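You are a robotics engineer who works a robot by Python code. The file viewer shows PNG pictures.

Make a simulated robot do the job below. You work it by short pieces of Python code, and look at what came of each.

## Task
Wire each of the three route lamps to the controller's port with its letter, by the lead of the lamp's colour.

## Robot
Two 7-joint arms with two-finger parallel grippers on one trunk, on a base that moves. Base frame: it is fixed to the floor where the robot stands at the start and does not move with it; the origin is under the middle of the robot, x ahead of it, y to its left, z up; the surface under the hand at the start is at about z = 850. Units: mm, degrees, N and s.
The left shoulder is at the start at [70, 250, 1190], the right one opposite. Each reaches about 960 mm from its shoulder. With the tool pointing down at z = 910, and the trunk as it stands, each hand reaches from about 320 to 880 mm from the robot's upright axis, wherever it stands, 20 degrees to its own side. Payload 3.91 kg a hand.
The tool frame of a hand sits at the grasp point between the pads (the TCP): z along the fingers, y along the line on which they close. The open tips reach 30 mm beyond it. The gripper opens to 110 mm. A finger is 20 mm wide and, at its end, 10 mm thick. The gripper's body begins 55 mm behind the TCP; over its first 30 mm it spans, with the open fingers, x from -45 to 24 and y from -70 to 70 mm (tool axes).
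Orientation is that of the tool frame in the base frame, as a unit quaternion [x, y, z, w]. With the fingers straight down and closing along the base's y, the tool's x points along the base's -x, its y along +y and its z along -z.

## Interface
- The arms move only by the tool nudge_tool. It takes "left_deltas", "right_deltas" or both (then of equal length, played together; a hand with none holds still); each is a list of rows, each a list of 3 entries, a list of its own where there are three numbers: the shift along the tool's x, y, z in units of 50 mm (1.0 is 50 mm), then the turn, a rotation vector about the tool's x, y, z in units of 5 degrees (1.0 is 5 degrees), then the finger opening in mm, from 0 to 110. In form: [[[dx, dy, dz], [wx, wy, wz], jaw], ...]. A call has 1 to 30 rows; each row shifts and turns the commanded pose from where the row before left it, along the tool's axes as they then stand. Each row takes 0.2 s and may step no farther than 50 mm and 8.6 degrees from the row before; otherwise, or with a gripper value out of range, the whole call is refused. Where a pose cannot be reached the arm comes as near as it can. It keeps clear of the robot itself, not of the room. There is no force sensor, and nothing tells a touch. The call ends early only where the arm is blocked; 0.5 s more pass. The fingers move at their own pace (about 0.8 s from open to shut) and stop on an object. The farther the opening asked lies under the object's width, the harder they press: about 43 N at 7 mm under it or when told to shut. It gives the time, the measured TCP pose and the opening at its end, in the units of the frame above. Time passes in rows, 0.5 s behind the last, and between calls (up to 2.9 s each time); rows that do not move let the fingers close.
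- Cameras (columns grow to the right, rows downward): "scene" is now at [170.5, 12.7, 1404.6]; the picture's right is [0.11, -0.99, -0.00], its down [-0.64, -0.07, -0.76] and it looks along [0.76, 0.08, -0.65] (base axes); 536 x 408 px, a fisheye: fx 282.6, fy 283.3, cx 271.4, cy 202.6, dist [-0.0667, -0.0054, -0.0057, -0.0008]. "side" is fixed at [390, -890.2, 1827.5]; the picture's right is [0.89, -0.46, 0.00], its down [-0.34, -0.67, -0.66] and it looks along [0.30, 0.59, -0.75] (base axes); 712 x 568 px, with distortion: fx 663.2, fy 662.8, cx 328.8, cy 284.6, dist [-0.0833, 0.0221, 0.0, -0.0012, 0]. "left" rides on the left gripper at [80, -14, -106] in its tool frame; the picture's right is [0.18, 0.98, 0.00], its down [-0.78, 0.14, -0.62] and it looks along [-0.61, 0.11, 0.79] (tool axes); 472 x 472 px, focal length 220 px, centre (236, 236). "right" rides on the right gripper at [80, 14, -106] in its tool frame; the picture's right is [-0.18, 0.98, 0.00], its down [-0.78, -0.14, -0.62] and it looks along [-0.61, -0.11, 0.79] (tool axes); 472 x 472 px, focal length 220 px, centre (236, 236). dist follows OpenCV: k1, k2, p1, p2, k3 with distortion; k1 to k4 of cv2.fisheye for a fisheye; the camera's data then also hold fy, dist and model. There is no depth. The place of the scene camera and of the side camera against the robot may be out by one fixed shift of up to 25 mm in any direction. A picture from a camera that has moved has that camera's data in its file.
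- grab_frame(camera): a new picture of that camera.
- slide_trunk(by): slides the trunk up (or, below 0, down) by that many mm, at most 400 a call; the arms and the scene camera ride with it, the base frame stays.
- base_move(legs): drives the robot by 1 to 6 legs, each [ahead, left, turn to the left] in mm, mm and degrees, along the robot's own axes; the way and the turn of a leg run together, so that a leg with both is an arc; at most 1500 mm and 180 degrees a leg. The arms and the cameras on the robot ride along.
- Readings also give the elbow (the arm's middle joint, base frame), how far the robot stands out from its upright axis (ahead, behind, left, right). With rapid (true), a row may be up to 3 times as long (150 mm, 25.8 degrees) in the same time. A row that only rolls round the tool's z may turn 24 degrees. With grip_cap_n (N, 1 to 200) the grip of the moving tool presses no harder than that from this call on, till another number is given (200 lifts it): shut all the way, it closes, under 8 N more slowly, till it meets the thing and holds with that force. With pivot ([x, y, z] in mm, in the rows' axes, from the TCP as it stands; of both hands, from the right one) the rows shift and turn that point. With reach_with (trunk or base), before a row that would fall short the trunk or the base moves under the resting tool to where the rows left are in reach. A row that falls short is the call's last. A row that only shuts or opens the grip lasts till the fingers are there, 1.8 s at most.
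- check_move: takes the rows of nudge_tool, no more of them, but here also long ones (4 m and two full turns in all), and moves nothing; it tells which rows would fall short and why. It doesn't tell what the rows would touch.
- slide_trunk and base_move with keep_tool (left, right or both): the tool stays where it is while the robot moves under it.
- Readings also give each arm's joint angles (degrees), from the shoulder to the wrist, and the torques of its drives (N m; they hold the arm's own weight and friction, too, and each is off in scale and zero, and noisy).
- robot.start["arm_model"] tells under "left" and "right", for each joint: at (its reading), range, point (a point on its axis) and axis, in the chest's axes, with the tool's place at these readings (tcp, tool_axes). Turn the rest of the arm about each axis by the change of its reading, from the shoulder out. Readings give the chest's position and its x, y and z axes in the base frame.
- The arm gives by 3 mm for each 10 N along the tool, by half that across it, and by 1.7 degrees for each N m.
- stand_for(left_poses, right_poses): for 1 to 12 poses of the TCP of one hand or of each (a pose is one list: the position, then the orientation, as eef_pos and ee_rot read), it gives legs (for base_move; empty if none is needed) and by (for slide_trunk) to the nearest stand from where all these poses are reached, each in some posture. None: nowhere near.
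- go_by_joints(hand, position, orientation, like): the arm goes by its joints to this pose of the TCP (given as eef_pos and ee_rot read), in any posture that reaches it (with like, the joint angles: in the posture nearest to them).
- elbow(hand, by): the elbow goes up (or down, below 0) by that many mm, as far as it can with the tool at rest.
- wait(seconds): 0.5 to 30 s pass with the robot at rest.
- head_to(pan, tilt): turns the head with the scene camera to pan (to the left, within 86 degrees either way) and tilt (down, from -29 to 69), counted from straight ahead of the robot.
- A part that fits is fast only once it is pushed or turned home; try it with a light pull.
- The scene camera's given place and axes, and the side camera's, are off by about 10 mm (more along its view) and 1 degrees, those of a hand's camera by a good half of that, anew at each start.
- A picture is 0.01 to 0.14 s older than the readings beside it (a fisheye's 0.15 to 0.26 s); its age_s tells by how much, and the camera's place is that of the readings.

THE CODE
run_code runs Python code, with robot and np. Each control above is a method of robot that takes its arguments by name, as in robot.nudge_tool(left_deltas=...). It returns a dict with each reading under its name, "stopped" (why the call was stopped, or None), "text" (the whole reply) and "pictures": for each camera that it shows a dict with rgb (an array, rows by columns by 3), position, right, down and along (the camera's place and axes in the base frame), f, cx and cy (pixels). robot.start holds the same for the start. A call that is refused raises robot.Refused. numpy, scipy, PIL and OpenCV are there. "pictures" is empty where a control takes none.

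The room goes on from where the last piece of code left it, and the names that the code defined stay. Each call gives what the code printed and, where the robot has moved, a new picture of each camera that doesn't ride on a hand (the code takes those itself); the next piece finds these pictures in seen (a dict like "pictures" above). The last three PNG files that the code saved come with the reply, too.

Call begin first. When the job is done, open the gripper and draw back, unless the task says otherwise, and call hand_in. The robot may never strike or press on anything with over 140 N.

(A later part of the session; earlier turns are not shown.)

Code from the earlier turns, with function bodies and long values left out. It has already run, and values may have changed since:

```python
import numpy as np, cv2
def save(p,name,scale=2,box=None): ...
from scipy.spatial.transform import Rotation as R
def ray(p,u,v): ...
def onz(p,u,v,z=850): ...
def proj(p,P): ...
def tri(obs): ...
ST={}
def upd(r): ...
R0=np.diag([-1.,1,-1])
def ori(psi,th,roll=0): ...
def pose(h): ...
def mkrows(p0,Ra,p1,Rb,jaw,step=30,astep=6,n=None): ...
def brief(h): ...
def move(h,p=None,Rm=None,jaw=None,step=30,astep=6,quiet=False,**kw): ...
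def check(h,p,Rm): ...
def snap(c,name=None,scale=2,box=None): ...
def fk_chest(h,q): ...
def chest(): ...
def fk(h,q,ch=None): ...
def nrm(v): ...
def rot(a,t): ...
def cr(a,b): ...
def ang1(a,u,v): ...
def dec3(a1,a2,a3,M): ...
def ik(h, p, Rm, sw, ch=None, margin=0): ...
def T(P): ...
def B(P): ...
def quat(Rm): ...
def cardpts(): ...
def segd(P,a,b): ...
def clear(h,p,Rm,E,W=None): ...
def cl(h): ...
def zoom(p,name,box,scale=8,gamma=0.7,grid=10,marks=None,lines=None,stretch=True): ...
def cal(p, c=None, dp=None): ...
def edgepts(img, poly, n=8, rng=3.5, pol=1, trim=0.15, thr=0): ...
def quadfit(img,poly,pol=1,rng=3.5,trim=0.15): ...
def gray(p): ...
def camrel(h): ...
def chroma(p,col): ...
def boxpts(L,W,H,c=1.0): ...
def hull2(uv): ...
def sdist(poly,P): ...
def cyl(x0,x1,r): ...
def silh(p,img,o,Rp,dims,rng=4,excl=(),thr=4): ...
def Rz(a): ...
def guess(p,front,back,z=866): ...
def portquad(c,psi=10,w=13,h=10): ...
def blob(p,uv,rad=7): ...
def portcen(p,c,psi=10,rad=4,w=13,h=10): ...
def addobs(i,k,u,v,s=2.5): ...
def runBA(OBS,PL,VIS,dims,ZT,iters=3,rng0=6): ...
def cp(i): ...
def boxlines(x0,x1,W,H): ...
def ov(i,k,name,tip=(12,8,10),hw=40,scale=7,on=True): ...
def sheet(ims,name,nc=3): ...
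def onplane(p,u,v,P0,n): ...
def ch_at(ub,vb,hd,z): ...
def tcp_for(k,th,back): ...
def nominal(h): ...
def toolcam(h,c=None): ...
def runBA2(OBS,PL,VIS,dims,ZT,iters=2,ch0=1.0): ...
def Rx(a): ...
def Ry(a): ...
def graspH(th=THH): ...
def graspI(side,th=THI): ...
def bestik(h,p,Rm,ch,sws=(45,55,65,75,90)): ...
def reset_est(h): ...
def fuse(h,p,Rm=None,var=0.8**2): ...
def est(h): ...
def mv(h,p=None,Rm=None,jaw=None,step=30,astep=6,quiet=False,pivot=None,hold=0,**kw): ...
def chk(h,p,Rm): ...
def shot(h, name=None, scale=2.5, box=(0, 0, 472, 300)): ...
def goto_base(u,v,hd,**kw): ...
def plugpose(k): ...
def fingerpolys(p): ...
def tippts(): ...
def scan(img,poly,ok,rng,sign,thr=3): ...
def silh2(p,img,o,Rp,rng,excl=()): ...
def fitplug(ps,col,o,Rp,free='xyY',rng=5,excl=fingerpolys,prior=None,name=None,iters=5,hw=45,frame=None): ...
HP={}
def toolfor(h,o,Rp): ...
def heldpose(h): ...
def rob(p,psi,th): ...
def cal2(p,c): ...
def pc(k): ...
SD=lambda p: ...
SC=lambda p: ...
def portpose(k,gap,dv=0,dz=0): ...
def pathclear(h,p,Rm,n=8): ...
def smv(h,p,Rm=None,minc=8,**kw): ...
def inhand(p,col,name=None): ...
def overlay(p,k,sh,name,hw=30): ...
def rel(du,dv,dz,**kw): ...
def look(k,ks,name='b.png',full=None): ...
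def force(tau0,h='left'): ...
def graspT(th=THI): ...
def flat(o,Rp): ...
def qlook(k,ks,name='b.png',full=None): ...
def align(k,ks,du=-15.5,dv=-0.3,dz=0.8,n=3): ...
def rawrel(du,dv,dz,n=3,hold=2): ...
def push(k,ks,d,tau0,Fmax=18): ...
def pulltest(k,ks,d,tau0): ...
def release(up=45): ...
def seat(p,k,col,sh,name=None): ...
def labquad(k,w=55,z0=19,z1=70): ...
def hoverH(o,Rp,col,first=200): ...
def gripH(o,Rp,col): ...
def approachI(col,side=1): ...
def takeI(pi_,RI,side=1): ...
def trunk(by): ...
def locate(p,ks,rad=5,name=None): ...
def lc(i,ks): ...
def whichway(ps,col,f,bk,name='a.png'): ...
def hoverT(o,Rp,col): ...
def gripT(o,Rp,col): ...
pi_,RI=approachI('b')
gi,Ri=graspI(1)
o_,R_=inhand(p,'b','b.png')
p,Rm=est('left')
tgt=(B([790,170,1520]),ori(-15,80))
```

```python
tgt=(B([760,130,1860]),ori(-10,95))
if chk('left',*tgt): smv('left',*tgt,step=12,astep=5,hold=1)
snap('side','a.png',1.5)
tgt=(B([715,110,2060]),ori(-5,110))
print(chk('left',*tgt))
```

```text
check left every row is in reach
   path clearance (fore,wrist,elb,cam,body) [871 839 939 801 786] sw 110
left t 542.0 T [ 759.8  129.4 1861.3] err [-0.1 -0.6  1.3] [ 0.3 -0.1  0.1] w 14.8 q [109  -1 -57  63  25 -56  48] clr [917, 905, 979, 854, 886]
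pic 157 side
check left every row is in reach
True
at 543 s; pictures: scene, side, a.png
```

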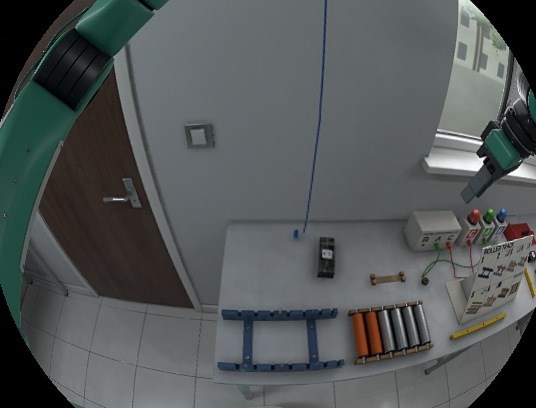

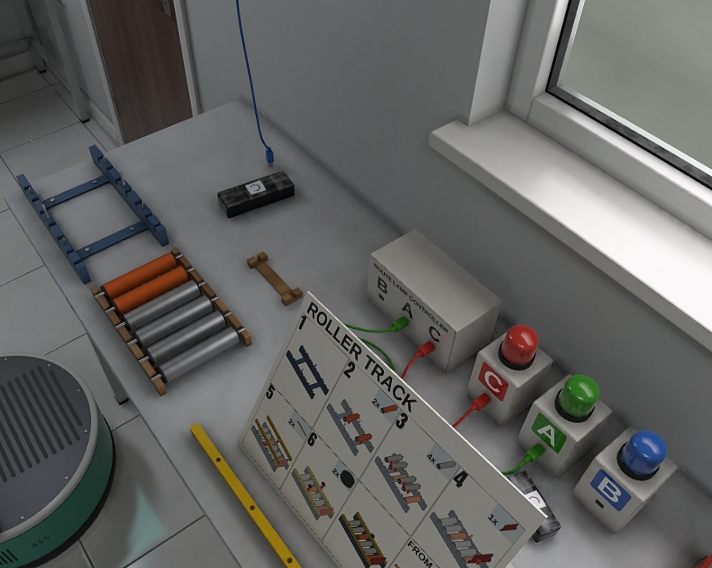

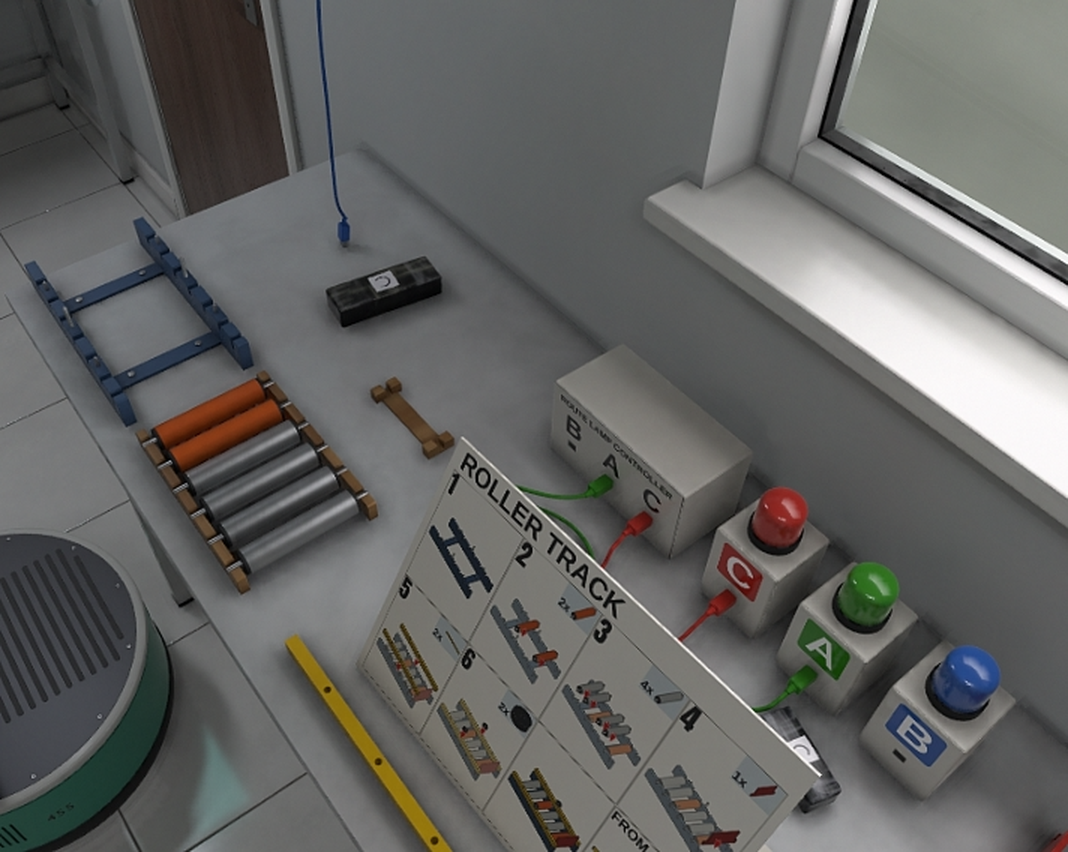

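```python
tgt=(B([740,120,1960]),ori(-8,100))
if chk('left',*tgt): smv('left',*tgt,step=15,astep=5,hold=1)
print(T(pose('right')[0]),ST['robot x, y, heading'])
for ub,vb,hd in((20,0,10),(60,-150,10),(80,-300,10),(100,-420,0)):
    print((ub,vb,hd),[ (bestik('left',B([745,vv,1940]),ori(ps,100),ch_at(ub,vb,hd,1484)) or [None])[0] for vv,ps in((120,-8),(-100,-8),(-100,10))])
goto_base(30,-60,10,keep_tool='left');print(T(pose('left')[0]),ST['left_joint angles'])
```

```text
check left every row is in reach
   path clearance (fore,wrist,elb,cam,body) [914 905 939 854 886] sw 110
left t 547.8 T [ 740.9  119.5 1959.5] err [ 1.  -0.4 -0.5] [ 0.1  0.2 -0.1] w 14.8 q [118  -7 -55  49  26 -53  45] clr [966, 966, 982, 911, 952]
[ 443.34  -89.24 1469.1 ] [-27.8, 241.4, 9.9]
(20, 0, 10) [35, 25, 17]
(60, -150, 10) [25, 44, 39]
(80, -300, 10) [15, 34, 38]
(100, -420, 0) [11, 10, 10]
base [ 33.32 -63.86] 9.9 stopped None chest z 1484.0
[ 739.48  115.44 1960.5 ] [111.1, 26.8, -47.3, 74.6, 46.6, -55.8, 28.8]
at 555 s; pictures: scene, side
```

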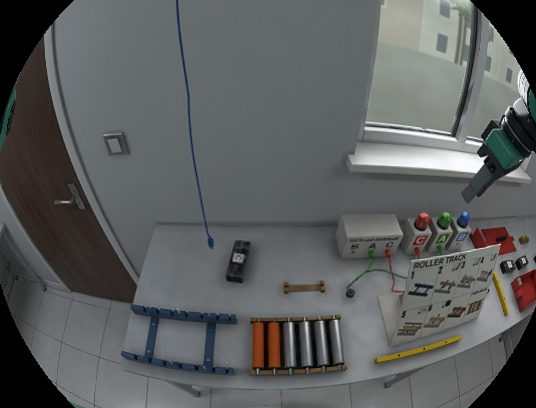

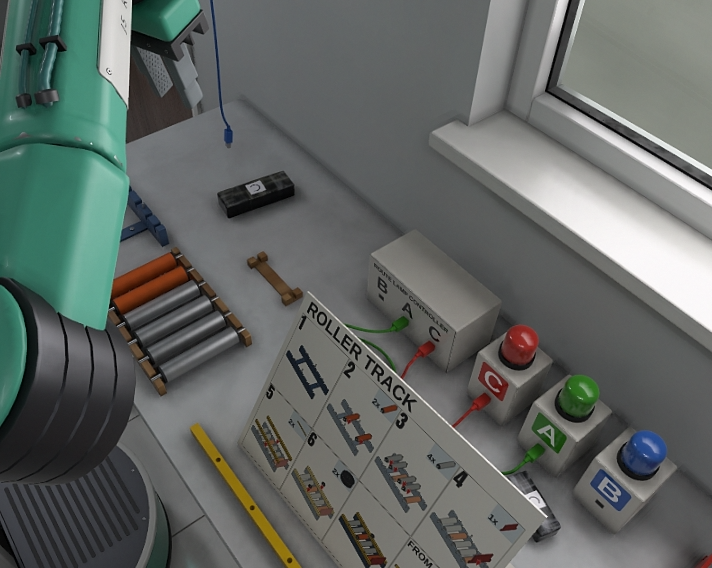

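```python
tgt=(B([745,-110,1960]),ori(-5,100))
if chk('left',*tgt): smv('left',*tgt,step=12,astep=5,hold=1)
goto_base(85,-330,10,keep_tool='left');print(T(pose('left')[0]),ST['left_joint angles'],T(pose('right')[0]))
upd(robot.wait(seconds=4));
```

```text
check left every row is in reach
   path clearance (fore,wrist,elb,cam,body) [728 842 706 789 845] sw 120
left t 559.6 T [ 746.  -111.6 1961. ] err [ 1.3 -1.4  1. ] [ 0.1 -0.1  0.1] w 14.8 q [116   2 -54  61  26 -59  45] clr [796, 842, 778, 789, 845]
base [  81.48 -326.31] 10.2 stopped None chest z 1484.2
[ 746.49 -109.69 1960.6 ] [110.6, 32.4, -44.9, 83.3, 45.3, -62.2, 31.5] [ 509.08 -660.84 1469.7 ]
at 570 s; pictures: scene, side
```

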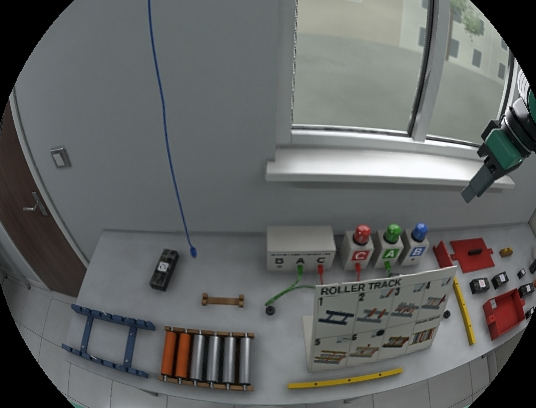

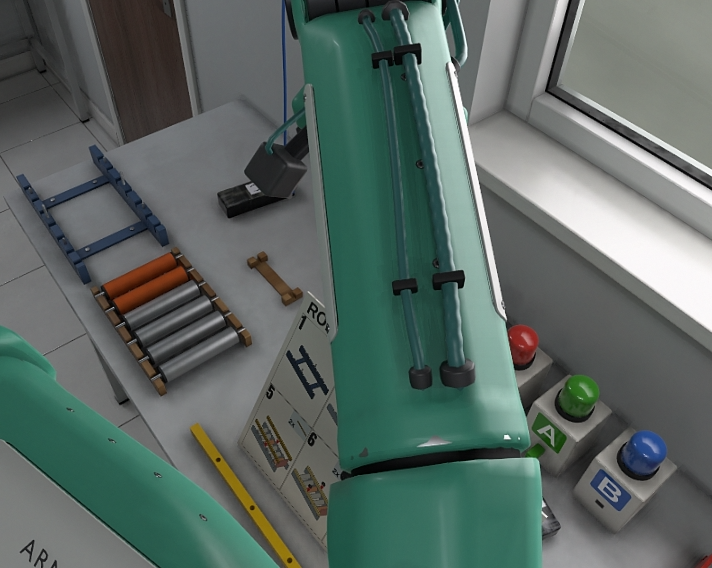

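```python
s=snap('scene');sc=SC(s)
zoom(s,'a.png',(160,215,230,285),10)
print('held',T(heldpose('left')[0]))
for z in(930,950,970,990): print(z,T(onz(sc,194,256,z)))
```

```text
pic 158 scene
held [ 770.69 -116.   1982.2 ]
930 [ 791.91 -102.48  930.  ]
950 [ 777.12 -109.18  950.  ]
970 [ 762.33 -115.88  970.  ]
990 [ 747.55 -122.58  990.  ]
at 570 s; pictures: a.png
```

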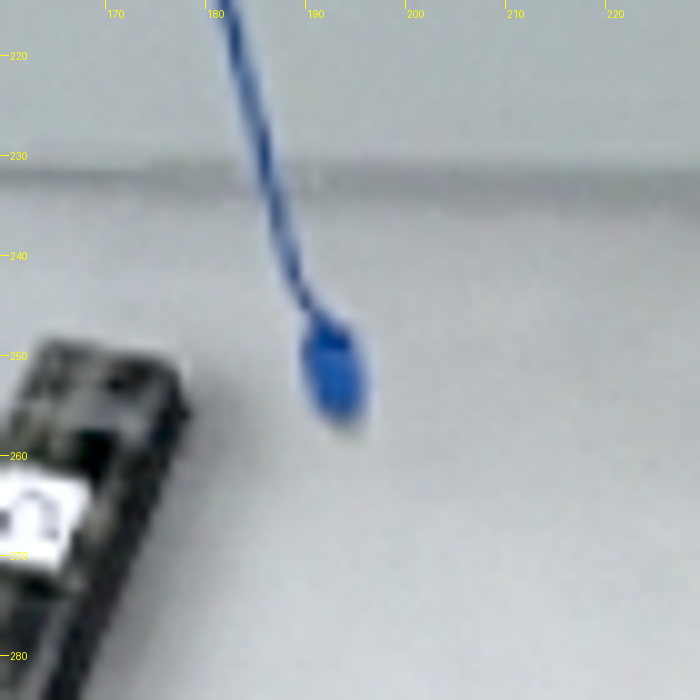

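```python
trunk(-95)
snap('scene','a.png',2)
p,Rm=est('left');print(T(p))
tgt=(B([720,-200,1760]),ori(-10,95))
if chk('left',*tgt): smv('left',*tgt,step=12,astep=5,hold=1)
s=snap('scene');zoom(s,'b.png',(150,200,290,320),7)
```

```text
chest [141.7, -310.3, 1391.9] None
pic 159 scene
[ 744.45 -109.74 1865.4 ]
check left every row is in reach
   path clearance (fore,wrist,elb,cam,body) [567 640 547 580 639] sw 120
left t 575.0 T [ 720.9 -199.1 1759.9] err [ 0.7  1.  -0.1] [-0.3 -0.2 -0.2] w 14.8 q [102  32 -47 100  42 -67  43] clr [608, 640, 601, 580, 639]
pic 160 scene
at 575 s; pictures: scene, side, a.png, b.png
```

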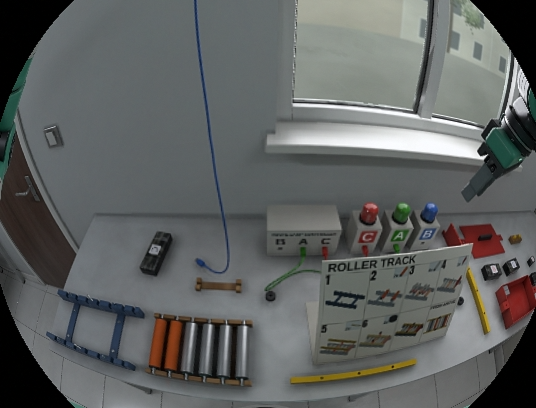

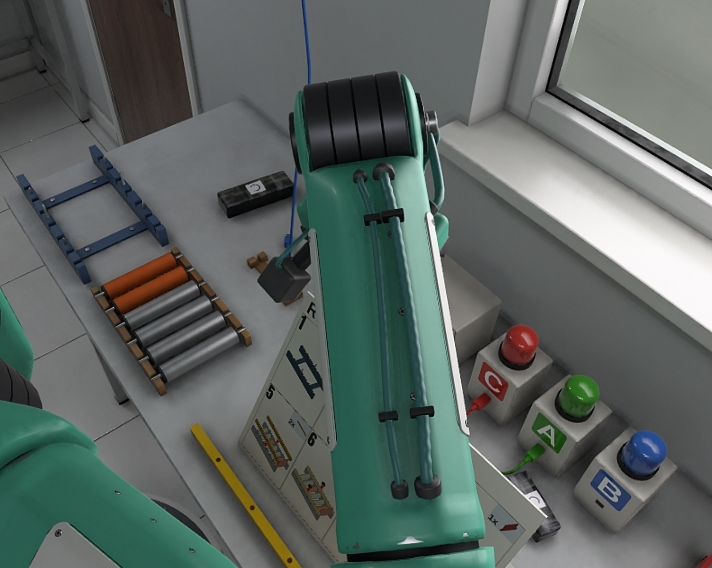

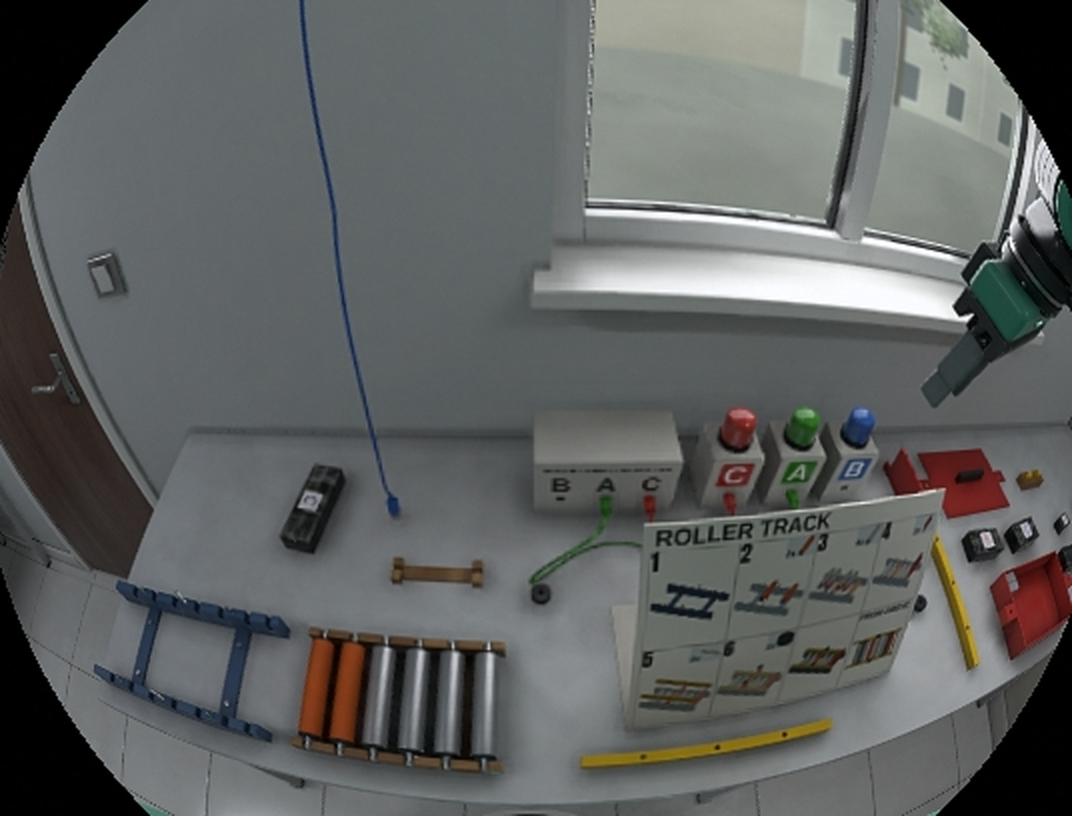

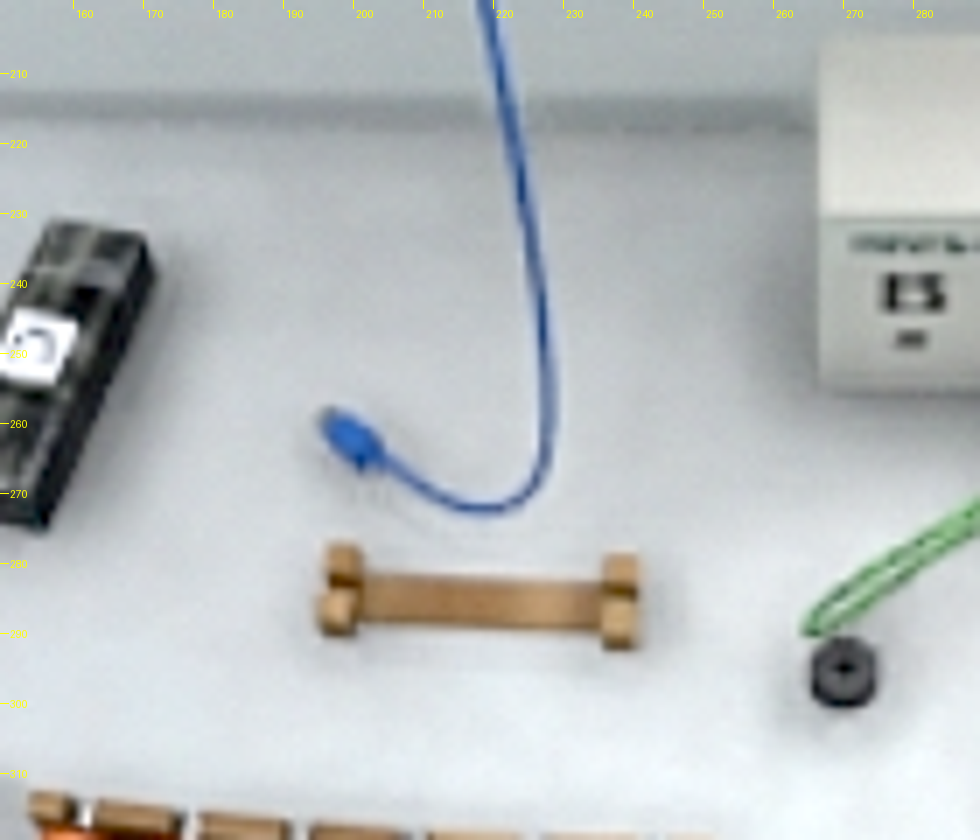

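```python
tgt=(B([775,-270,1650]),ori(-10,80))
if chk('left',*tgt): smv('left',*tgt,step=12,astep=5)
trunk(-75)
tgt=(B([715,-380,1450]),ori(-20,55))
if chk('left',*tgt): smv('left',*tgt,step=12,astep=5,hold=1)
s=snap('scene');zoom(s,'b.png',(160,180,360,320),5)
print(T(pose('right')[0]),clear('right',*pose('right'),ST['right_elbow']))
```

```text
check left every row is in reach
   path clearance (fore,wrist,elb,cam,body) [486 544 469 484 540] sw 120
left t 579.5 T [ 776.1 -270.  1649.1] err [ 1.1  0.2 -0.9] [0.3 0.3 0. ] w 14.8 q [ 98  25 -54  96  42 -73  44] clr [539, 543, 550, 484, 539]
chest [140.8, -310.8, 1313.3] None
check left every row is in reach
   path clearance (fore,wrist,elb,cam,body) [363 355 373 313 310] sw 115
left t 584.5 T [ 713.9 -379.6 1448.4] err [-1.1  0.2 -1.6] [ 0.  -0.1  0. ] w 14.8 q [ 96  16 -59  98  58 -85  46] clr [397, 354, 446, 311, 308]
pic 161 scene
[ 508.68 -661.38 1299.3 ] {'fore': 321, 'wrist': 242, 'elb': 336, 'cam': 283, 'body': 155}
at 584 s; pictures: scene, side, b.png
```

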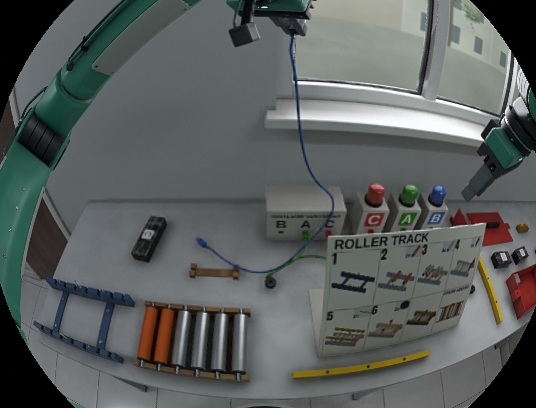

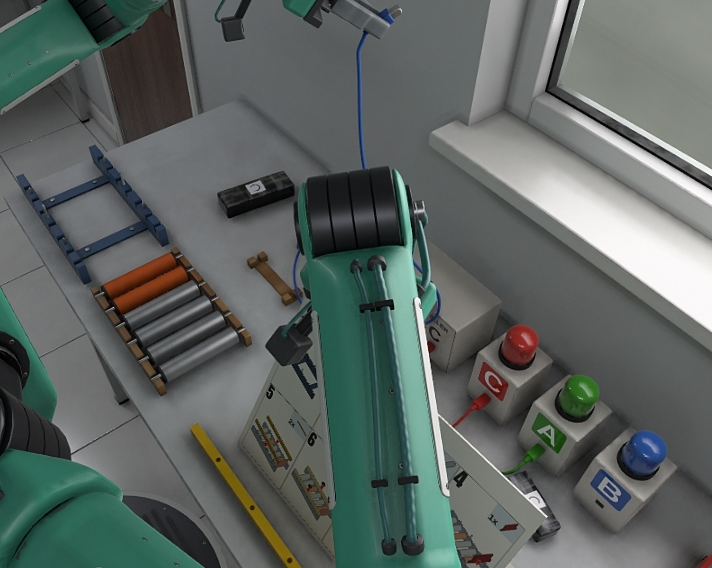

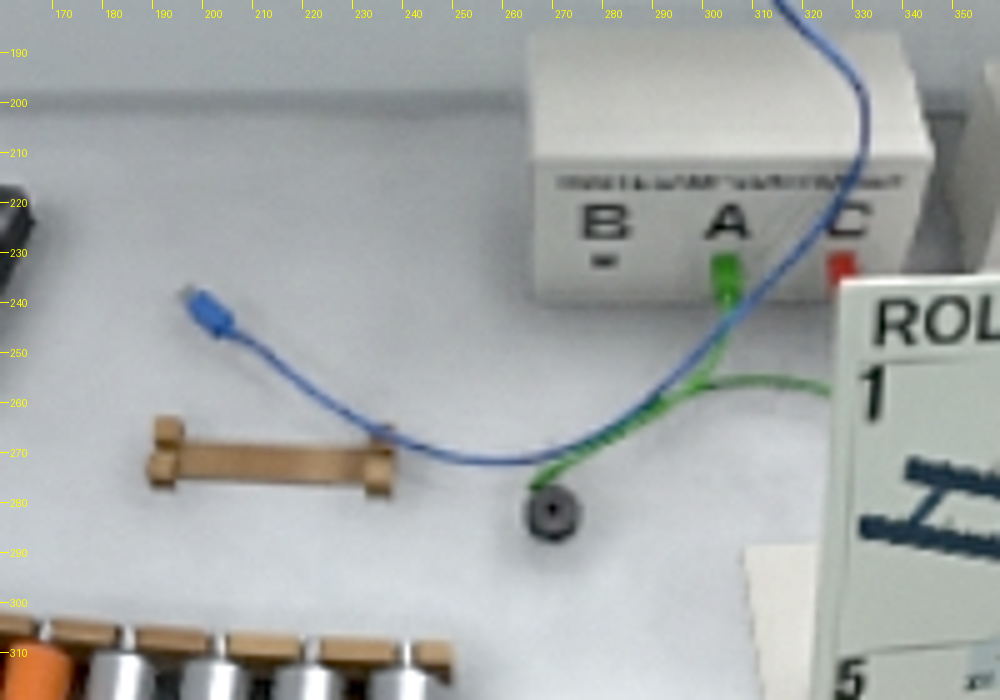

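```python
tgt=(B([745,-490,1260]),ori(-30,30))
if chk('left',*tgt): smv('left',*tgt,step=14,astep=5,hold=1)
s=snap('scene');zoom(s,'b.png',(160,140,440,320),4)
tgt=(B([765,-510,1120]),ori(-35,20))
print(chk('left',*tgt),pathclear('left',*tgt))
for ub,vb,hd in((81,-326,10),(95,-450,-10),(105,-570,-32)):
    print((ub,vb,hd),[ (bestik('left',B([uu,vv,zz]),ori(ps,th),ch_at(ub,vb,hd,1315)) or [None])[0] for uu,vv,zz,ps,th in((745,-490,1260,-30,30),(765,-510,1120,-35,20),(742,-560,1000,-20,20))])
```

```text
check left every row is in reach
   path clearance (fore,wrist,elb,cam,body) [229 210 281 170 149] sw 110
left t 588.1 T [ 745.3 -492.4 1260.2] err [ 0.7 -2.3  0.2] [-0.1 -0.2 -0.3] w 14.8 q [ 87   0 -68  76  65 -84  31] clr [247, 210, 321, 170, 149]
pic 162 scene
check left every row is in reach
   path clearance (fore,wrist,elb,cam,body) [140 137 236  91 109] sw 110
True [140 137 236  91 109]
(81, -326, 10) [25, 17, 8]
(95, -450, -10) [35, 43, 45]
(105, -570, -32) [14, 20, 20]
at 588 s; pictures: scene, side, b.png
```

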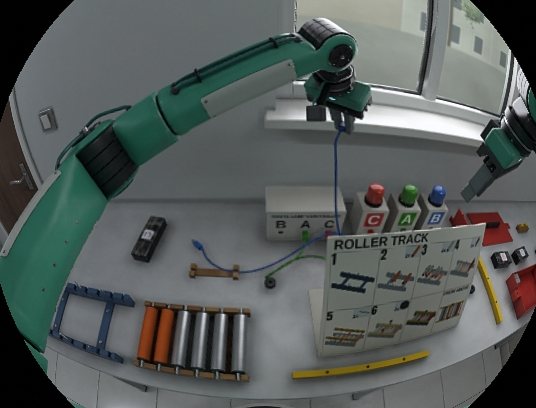

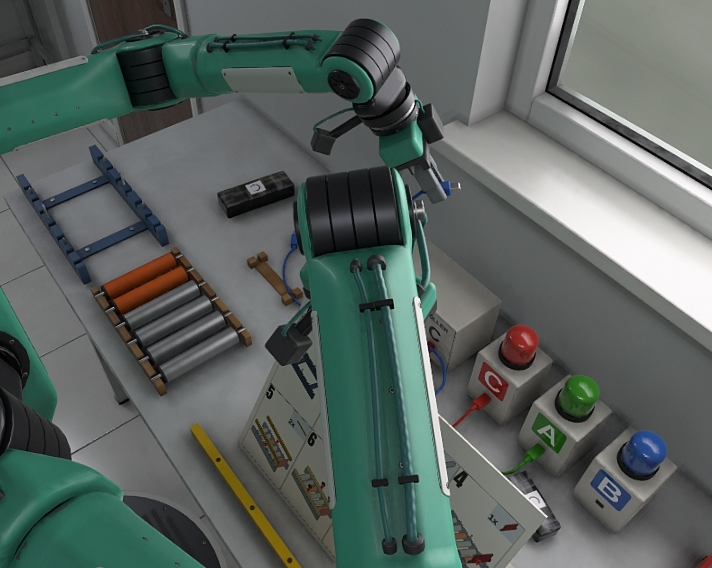

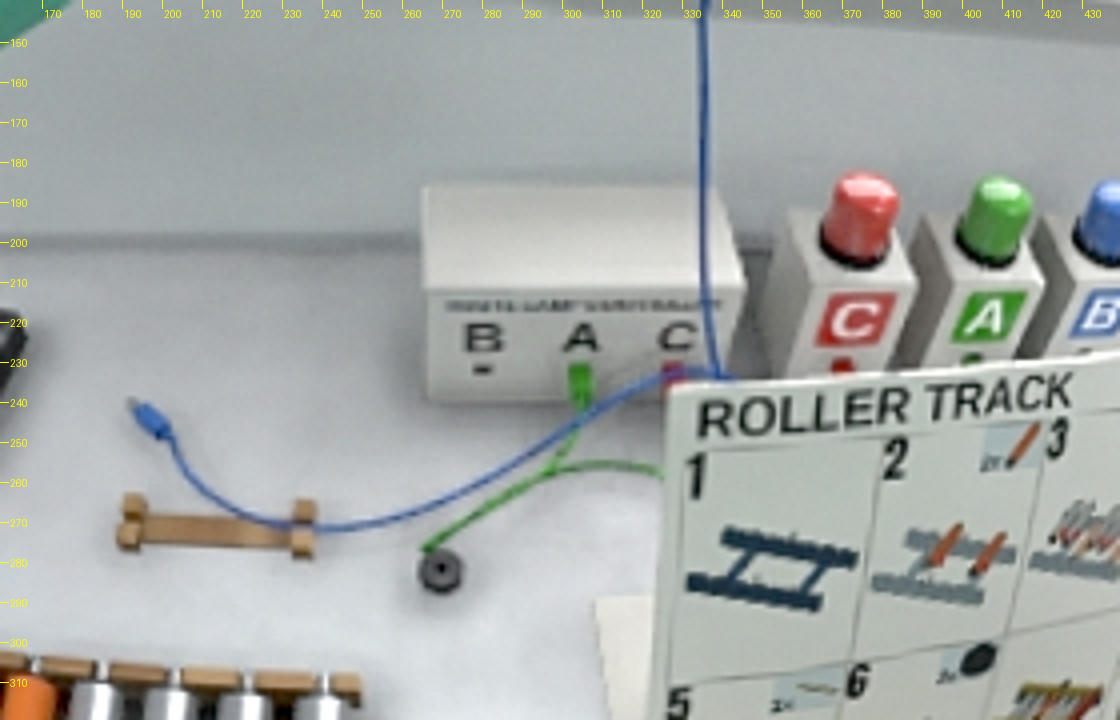

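```python
pp=portpose('lB',22,0,55);print(T(pp[0]),np.degrees(R.from_matrix(pp[1]@R0.T).as_euler('ZYX')))
W=[(745,-490,1260,-30,30),(745,-640,1220,-25,25),(750,-780,1190,-15,20),(752,-900,1150,0,20),(750,-915,1040,5,20),(745,-890,975,10,20)]
for ub,vb,hd in((81,-326,10),(95,-450,-10),(100,-520,-20),(105,-570,-25),(105,-570,-32)):
    ch=ch_at(ub,vb,hd,1315);row=[]
    for uu,vv,zz,ps,th in W:
        b=bestik('left',B([uu,vv,zz]),ori(ps,th),ch)
        row.append(None if b is None else (b[0],b[1],min(clear('left',B([uu,vv,zz]),ori(ps,th),b[3]).values())))
    b=bestik('left',*portpose('lB',0),ch);row.append(None if b is None else (b[0],b[1],b[2].tolist(),list(clear('left',*portpose('lB',0),b[3]).values())))
    print((ub,vb,hd),row)
```

```text
[ 737.81 -876.03  964.61] [ 10. -20.   0.]
(81, -326, 10) [(25, 75, 149), None, None, None, None, None, None]
(95, -450, -10) [(35, 75, 149), (44, 75, 123), (24, 90, 118), None, None, None, None]
(100, -520, -20) [(22, 90, 149), (34, 90, 123), (40, 75, 118), (29, 90, 82), (24, 90, 37), (26, 90, 44), (26, 90, [73.0, 3.0, -97.0, 51.0, 61.0, -71.0, 87.0], [22, 59, 14, 86, 113])]
(105, -570, -25) [(17, 90, 149), (25, 90, 123), (39, 75, 118), (36, 75, 82), (39, 75, 37), (37, 75, 46), (41, 90, [72.0, 19.0, -96.0, 71.0, 57.0, -74.0, 95.0], [50, 59, 47, 86, 113])]
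(105, -570, -32) [(14, 90, 149), (20, 90, 123), (34, 75, 118), (36, 75, 82), (39, 75, 37), (37, 75, 46), (39, 90, [70.0, 30.0, -93.0, 78.0, 55.0, -76.0, 99.0], [58, 59, 67, 86, 113])]
at 588 s; pictures: none, as the robot has not moved
```

```python
goto_base(95,-450,-10,keep_tool='left');print(T(pose('left')[0]),ST['left_joint angles'])
tgt=(B([745,-660,1220]),ori(-25,25))
if chk('left',*tgt): smv('left',*tgt,step=14,astep=5,hold=1)
snap('side','a.png',1.5)
goto_base(105,-570,-30,keep_tool='left');print(T(pose('left')[0]),ST['left_joint angles'])
```

```text
base [  96.33 -453.42] -10.1 stopped None chest z 1315.0
[ 744.19 -484.99 1261.3 ] [80.2, 44.4, -59.8, 110.2, 70.9, -91.3, 39.5]
check left every row is in reach
   path clearance (fore,wrist,elb,cam,body) [127 177 124 139 122] sw 110
left t 598.0 T [ 746.4 -661.5 1219.1] err [ 1.6 -1.2 -0.9] [-0.2 -0.2  0.1] w 14.8 q [ 83  19 -68  90  62 -93  49] clr [167, 177, 175, 138, 123]
pic 163 side
base [ 104.28 -568.44] -29.1 stopped None chest z 1313.7
[ 746.47 -656.9  1218.5 ] [73.2, 64.9, -56.8, 120.7, 71.7, -95.0, 54.3]
at 604 s; pictures: scene, side, a.png
```

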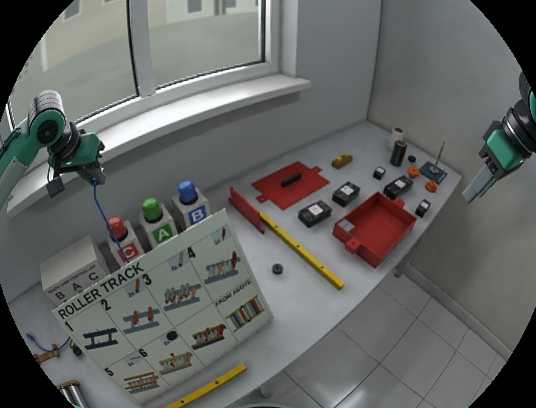

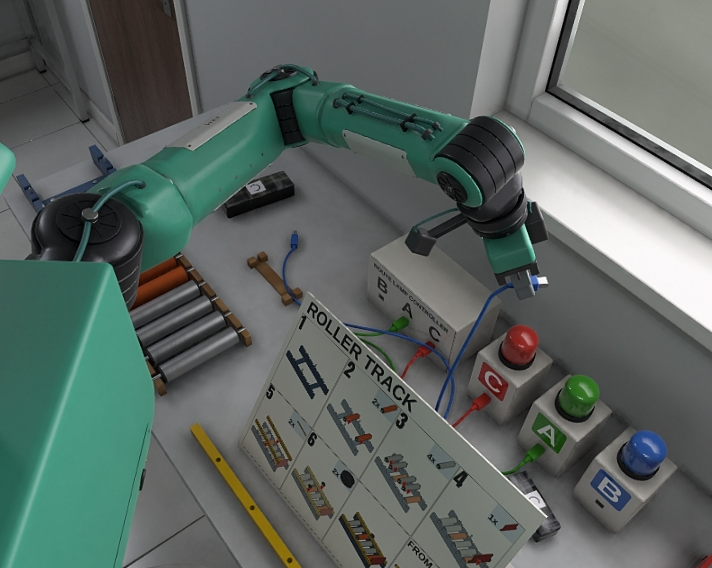

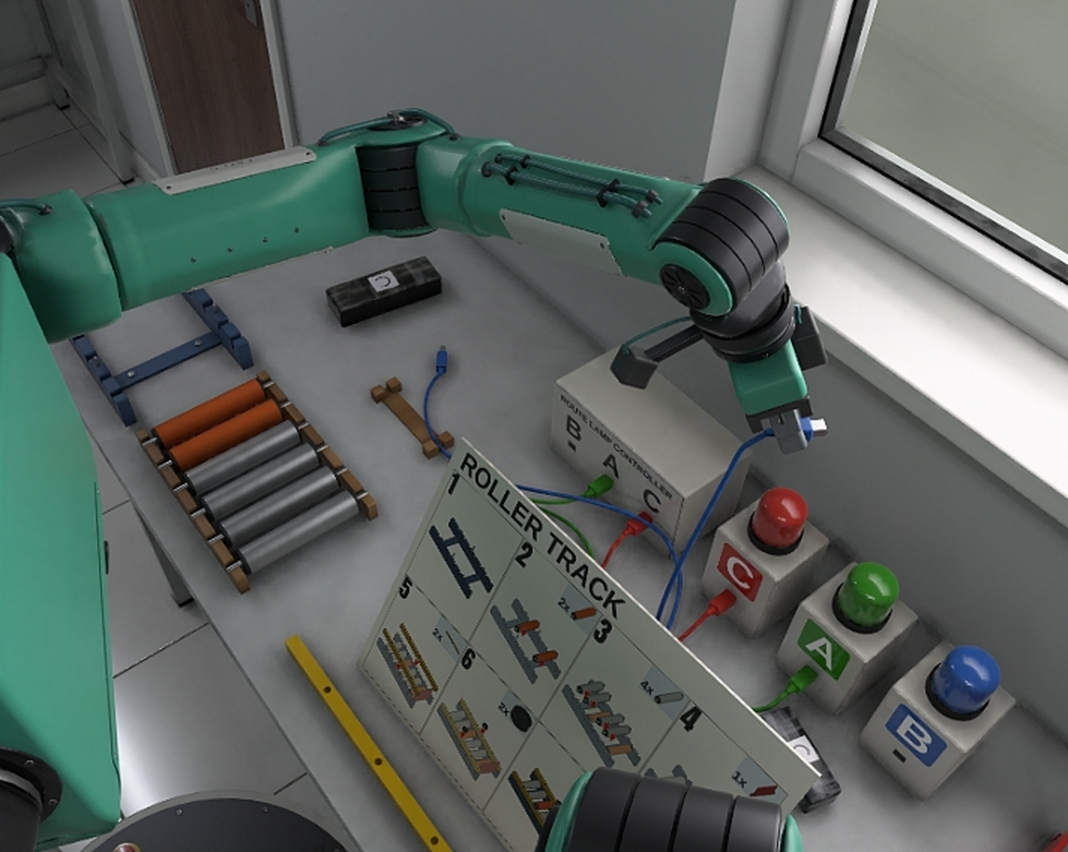

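```python
for uu,vv,zz,ps,th in[(748,-780,1190,-15,20),(745,-905,1130,0,20)]:
    tgt=(B([uu,vv,zz]),ori(ps,th))
    if chk('left',*tgt): smv('left',*tgt,step=14,astep=5,hold=1)
shot('left','a.png');
```

```text
check left every row is in reach
   path clearance (fore,wrist,elb,cam,body) [109 157  87 118 116] sw 105
left t 606.6 T [ 747.  -779.  1191.8] err [-1.2  0.8  1.8] [-0.1 -0.4 -0.2] w 14.8 q [  76   44  -62  106   64 -102   67] clr [142, 157, 120, 119, 116]
check left every row is in reach
   path clearance (fore,wrist,elb,cam,body) [ 62 110  40  63 114] sw 110
left t 609.2 T [ 744.9 -905.  1128. ] err [-0.1 -0.  -2. ] [ 0.4  0.1 -0.2] w 14.8 q [  75   25  -68   85   54 -102   80] clr [103, 109, 81, 62, 124]
pic 164 left
at 609 s; pictures: scene, side, a.png
```

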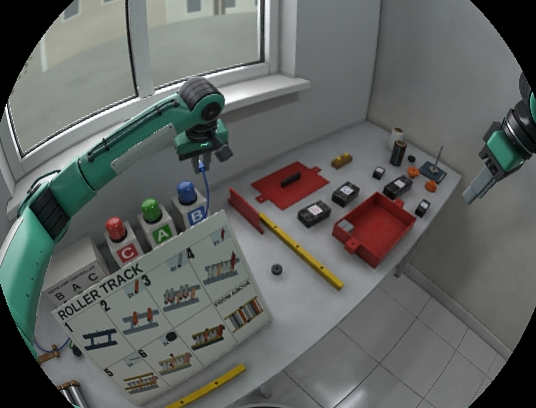

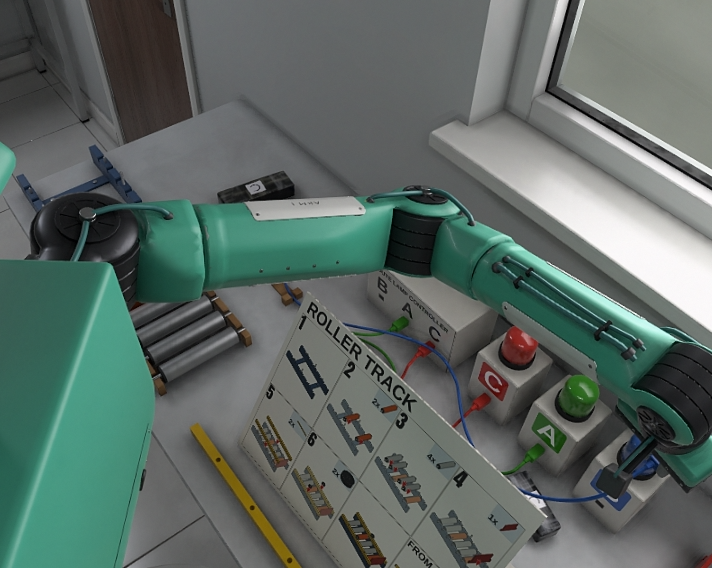

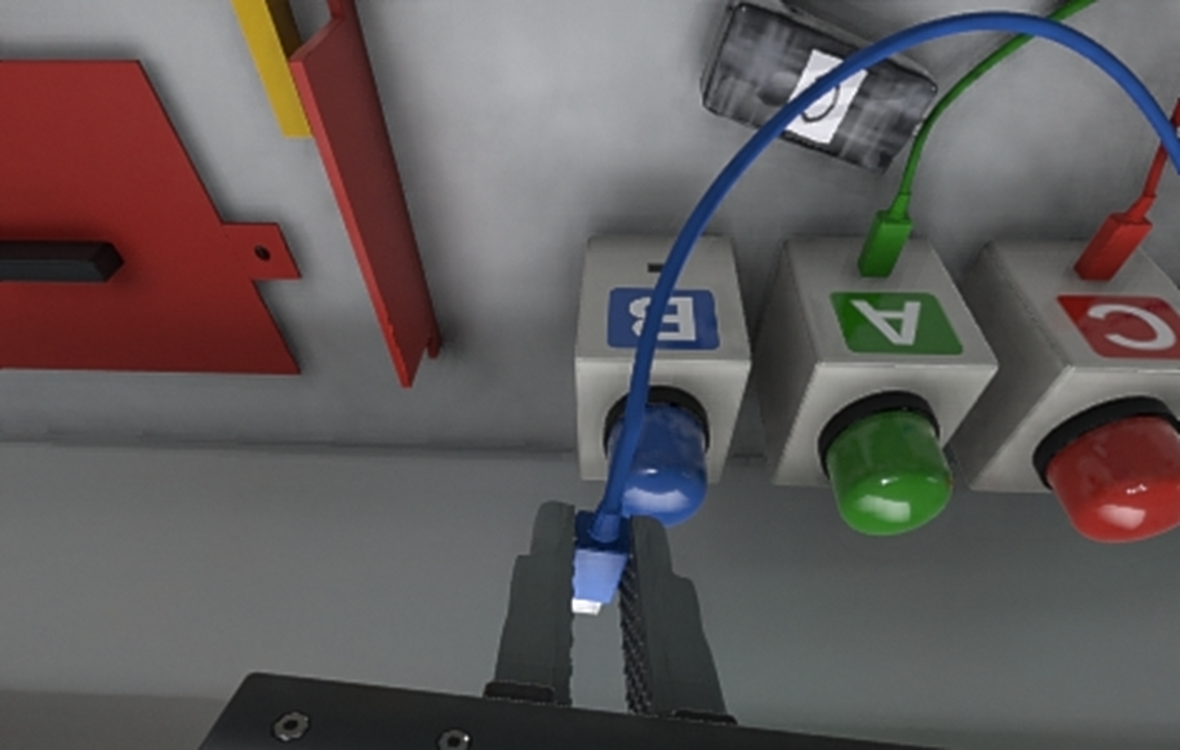

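```python
print(T(ST['left_elbow']))
r=upd(robot.elbow(hand='left',by=70));reset_est('left');print(T(ST['left_elbow']),ST['left_joint angles'],T(pose('left')[0]))
for uu,vv,zz,ps,th in[(738,-918,1040,3,20),(738,-905,985,8,20)]:
    tgt=(B([uu,vv,zz]),ori(ps,th))
    if chk('left',*tgt): smv('left',*tgt,step=10,astep=4,hold=1)
shot('left','a.png');
```

```text
[ 688.21 -526.61 1226.4 ]
[ 700.02 -519.55 1300.7 ] [86.6, 27.4, -85.8, 85.0, 66.8, -91.0, 86.0] [ 747.37 -904.62 1130.9 ]
check left every row is in reach
   path clearance (fore,wrist,elb,cam,body) [76 68 54 27 89] sw 95
left t 612.8 T [ 736.5 -918.9 1038.4] err [-1.3 -1.1 -1.6] [-0.  -0.1 -0.2] w 14.8 q [ 79  24 -88  81  60 -86  91] clr [79, 67, 97, 29, 87]
check left every row is in reach
   path clearance (fore,wrist,elb,cam,body) [43 47 33 29 85] sw 95
left t 614.4 T [ 737.1 -903.5  984.9] err [-1.1  1.3 -0.1] [0.1 0.2 0. ] w 14.8 q [ 75  24 -90  80  58 -84  96] clr [46, 46, 78, 44, 91]
pic 165 left
at 614 s; pictures: scene, side, a.png
```

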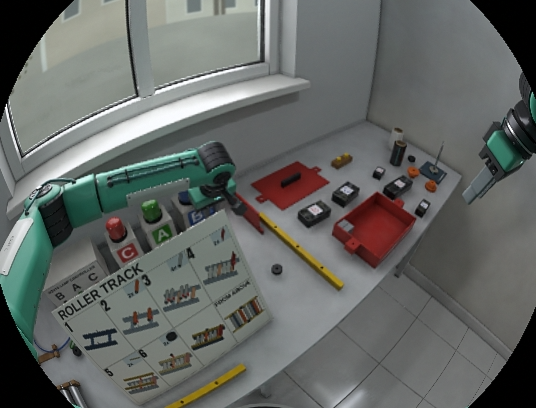

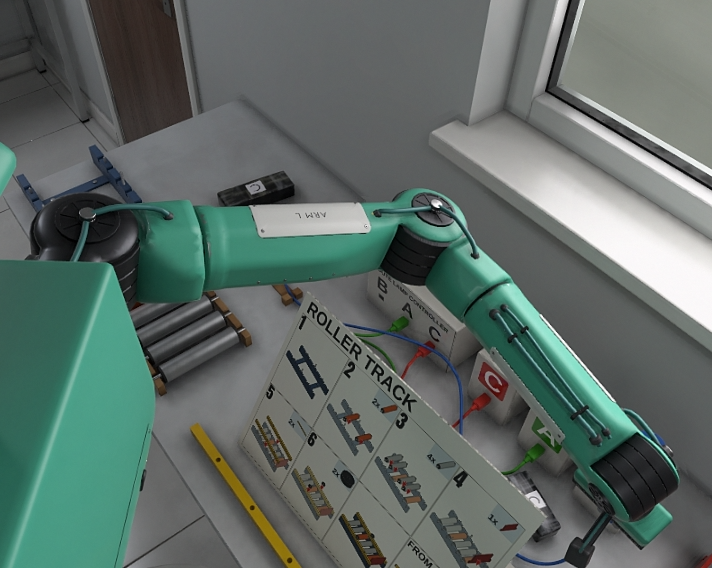

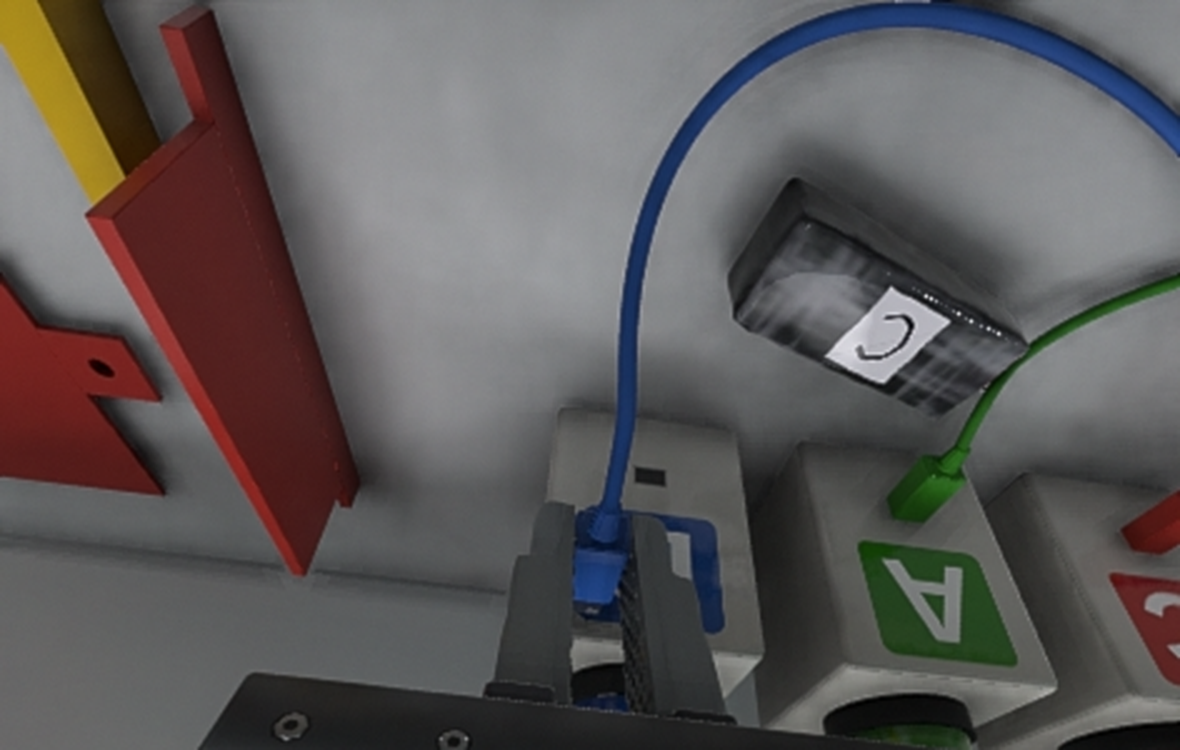

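```python
k='lB';ks=['lB']
smv('left',*portpose(k,22,0,55),step=10,hold=2)
p=shot('left','a.png');sh,ob=locate(p,ks)
print(pathclear('left',*portpose(k,19-sh[0],sh[1],1+sh[2])))
```

```text
path clearance (fore,wrist,elb,cam,body) [36 34 31 43 91] sw 95
left t 615.7 T [ 738.2 -876.6  964.1] err [ 0.5 -0.5 -0.5] [-0. -0.  0.] w 14.8 q [ 73  28 -90  84  56 -83 100] clr [36, 34, 76, 43, 101]
pic 166 left
locate ['lB'] [('lC', 6), ('lC', 12), ('lC', 12), ('lA', 12), ('lA', 12), ('lA', 12), ('lA', 12)] [('lC', 51), ('lA', 47)] shift [ 1.98 -3.17  0.15  0.    0.03 -0.44] sd [0.55 0.25 0.36] rms 0.22
   path clearance (fore,wrist,elb,cam,body) [34 33 13 43 98] sw 95
[34 33 13 43 98]
at 616 s; pictures: scene, side, a.png
```

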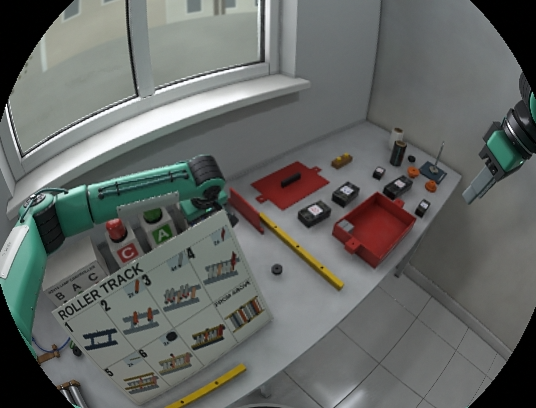

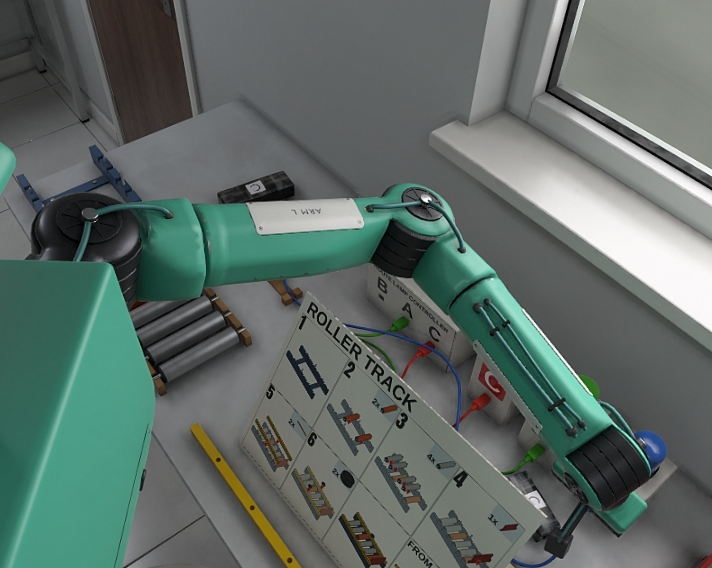

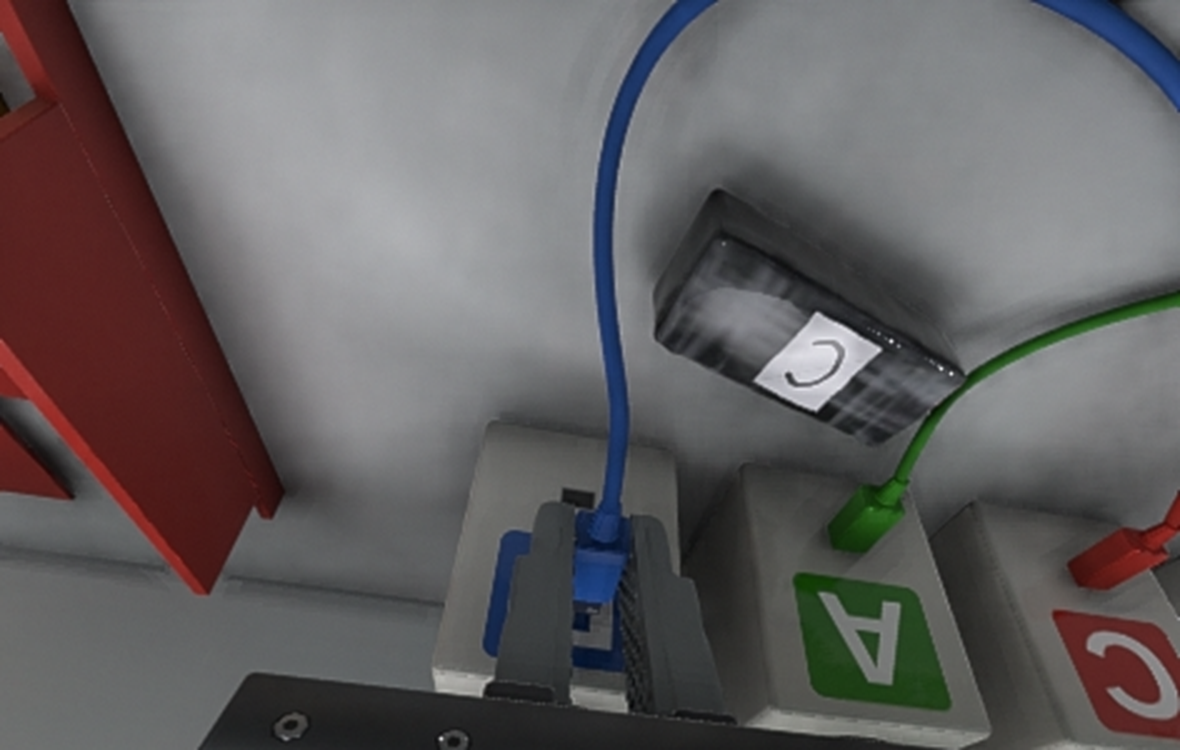

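```python
smv('left',*portpose(k,19-sh[0],sh[1],1+sh[2]),step=10,hold=2)
p=shot('left','a.png');sh,ob=locate(p,[])
d=align(k,[],du=-14,dv=-0.6,dz=0.3)
d=look(k,[],'b.png','a.png')
```

```text
path clearance (fore,wrist,elb,cam,body) [34 33 13 43 98] sw 95
left t 617.4 T [ 741.2 -879.4  908.7] err [-1.6 -0.4 -2.1] [-0. -0.  0.] w 14.8 q [ 70  26 -92  78  53 -78  99] clr [41, 42, 51, 73, 96]
pic 167 left
locate [] [('lC', 3), ('lA', 12)] [('lA', 55)] shift [ 2.45 -1.9   0.51  0.04  0.01 -0.01] sd [1.43 1.15 0.77] rms 0.22
  skip-warning: weak fix
pic 168 left
locate [] [('lC', 3), ('lA', 12)] [('lA', 55)] shift [ 2.4  -2.25  0.18  0.06  0.01 -0.01] sd [1.42 1.14 0.76] rms 0.22
  skip-warning: weak fix
plug face minus port (u,v,z) [-19.77  -1.44  -0.66] turn [ 0.03 -0.02 -0.04]

pic 169 left
locate [] [('lA', 12)] [('lA', 57)] shift [ 0.44 -2.6  -1.11  0.02 -0.    0.  ] sd [1.39 1.15 0.79] rms 0.2
  skip-warning: weak fix
plug face minus port (u,v,z) [-12.87  -0.33   1.6 ] turn [-0.   -0.05 -0.01]

align [-12.87  -0.33   1.6 ]
pic 170 left
locate [] [('lC', 2), ('lA', 12)] [('lA', 57)] shift [ 1.33 -2.42 -0.97  0.06 -0.   -0.01] sd [1.39 1.14 0.79] rms 0.22
  skip-warning: weak fix
plug face minus port (u,v,z) [-14.25  -0.42   0.81] turn [ 0.05 -0.06  0.01]

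align [-14.25  -0.42   0.81]
pic 171 left
locate [] [('lC', 2), ('lA', 12)] [('lA', 57)] shift [ 1.23 -2.54 -0.88  0.05  0.   -0.01] sd [1.38 1.13 0.78] rms 0.2
  skip-warning: weak fix
plug face minus port (u,v,z) [-14.08  -0.34   0.72] turn [ 0.05 -0.06  0.02]

align [-14.08  -0.34   0.72]
pic 172 left
locate [] [('lC', 2), ('lA', 12)] [('lA', 57)] shift [ 1.2  -2.57 -0.96  0.05 -0.   -0.01] sd [1.38 1.14 0.79] rms 0.21
  skip-warning: weak fix
plug face minus port (u,v,z) [-13.97  -0.21   0.66] turn [ 0.05 -0.08  0.02]
at 620 s; pictures: scene, side, a.png, b.png
```

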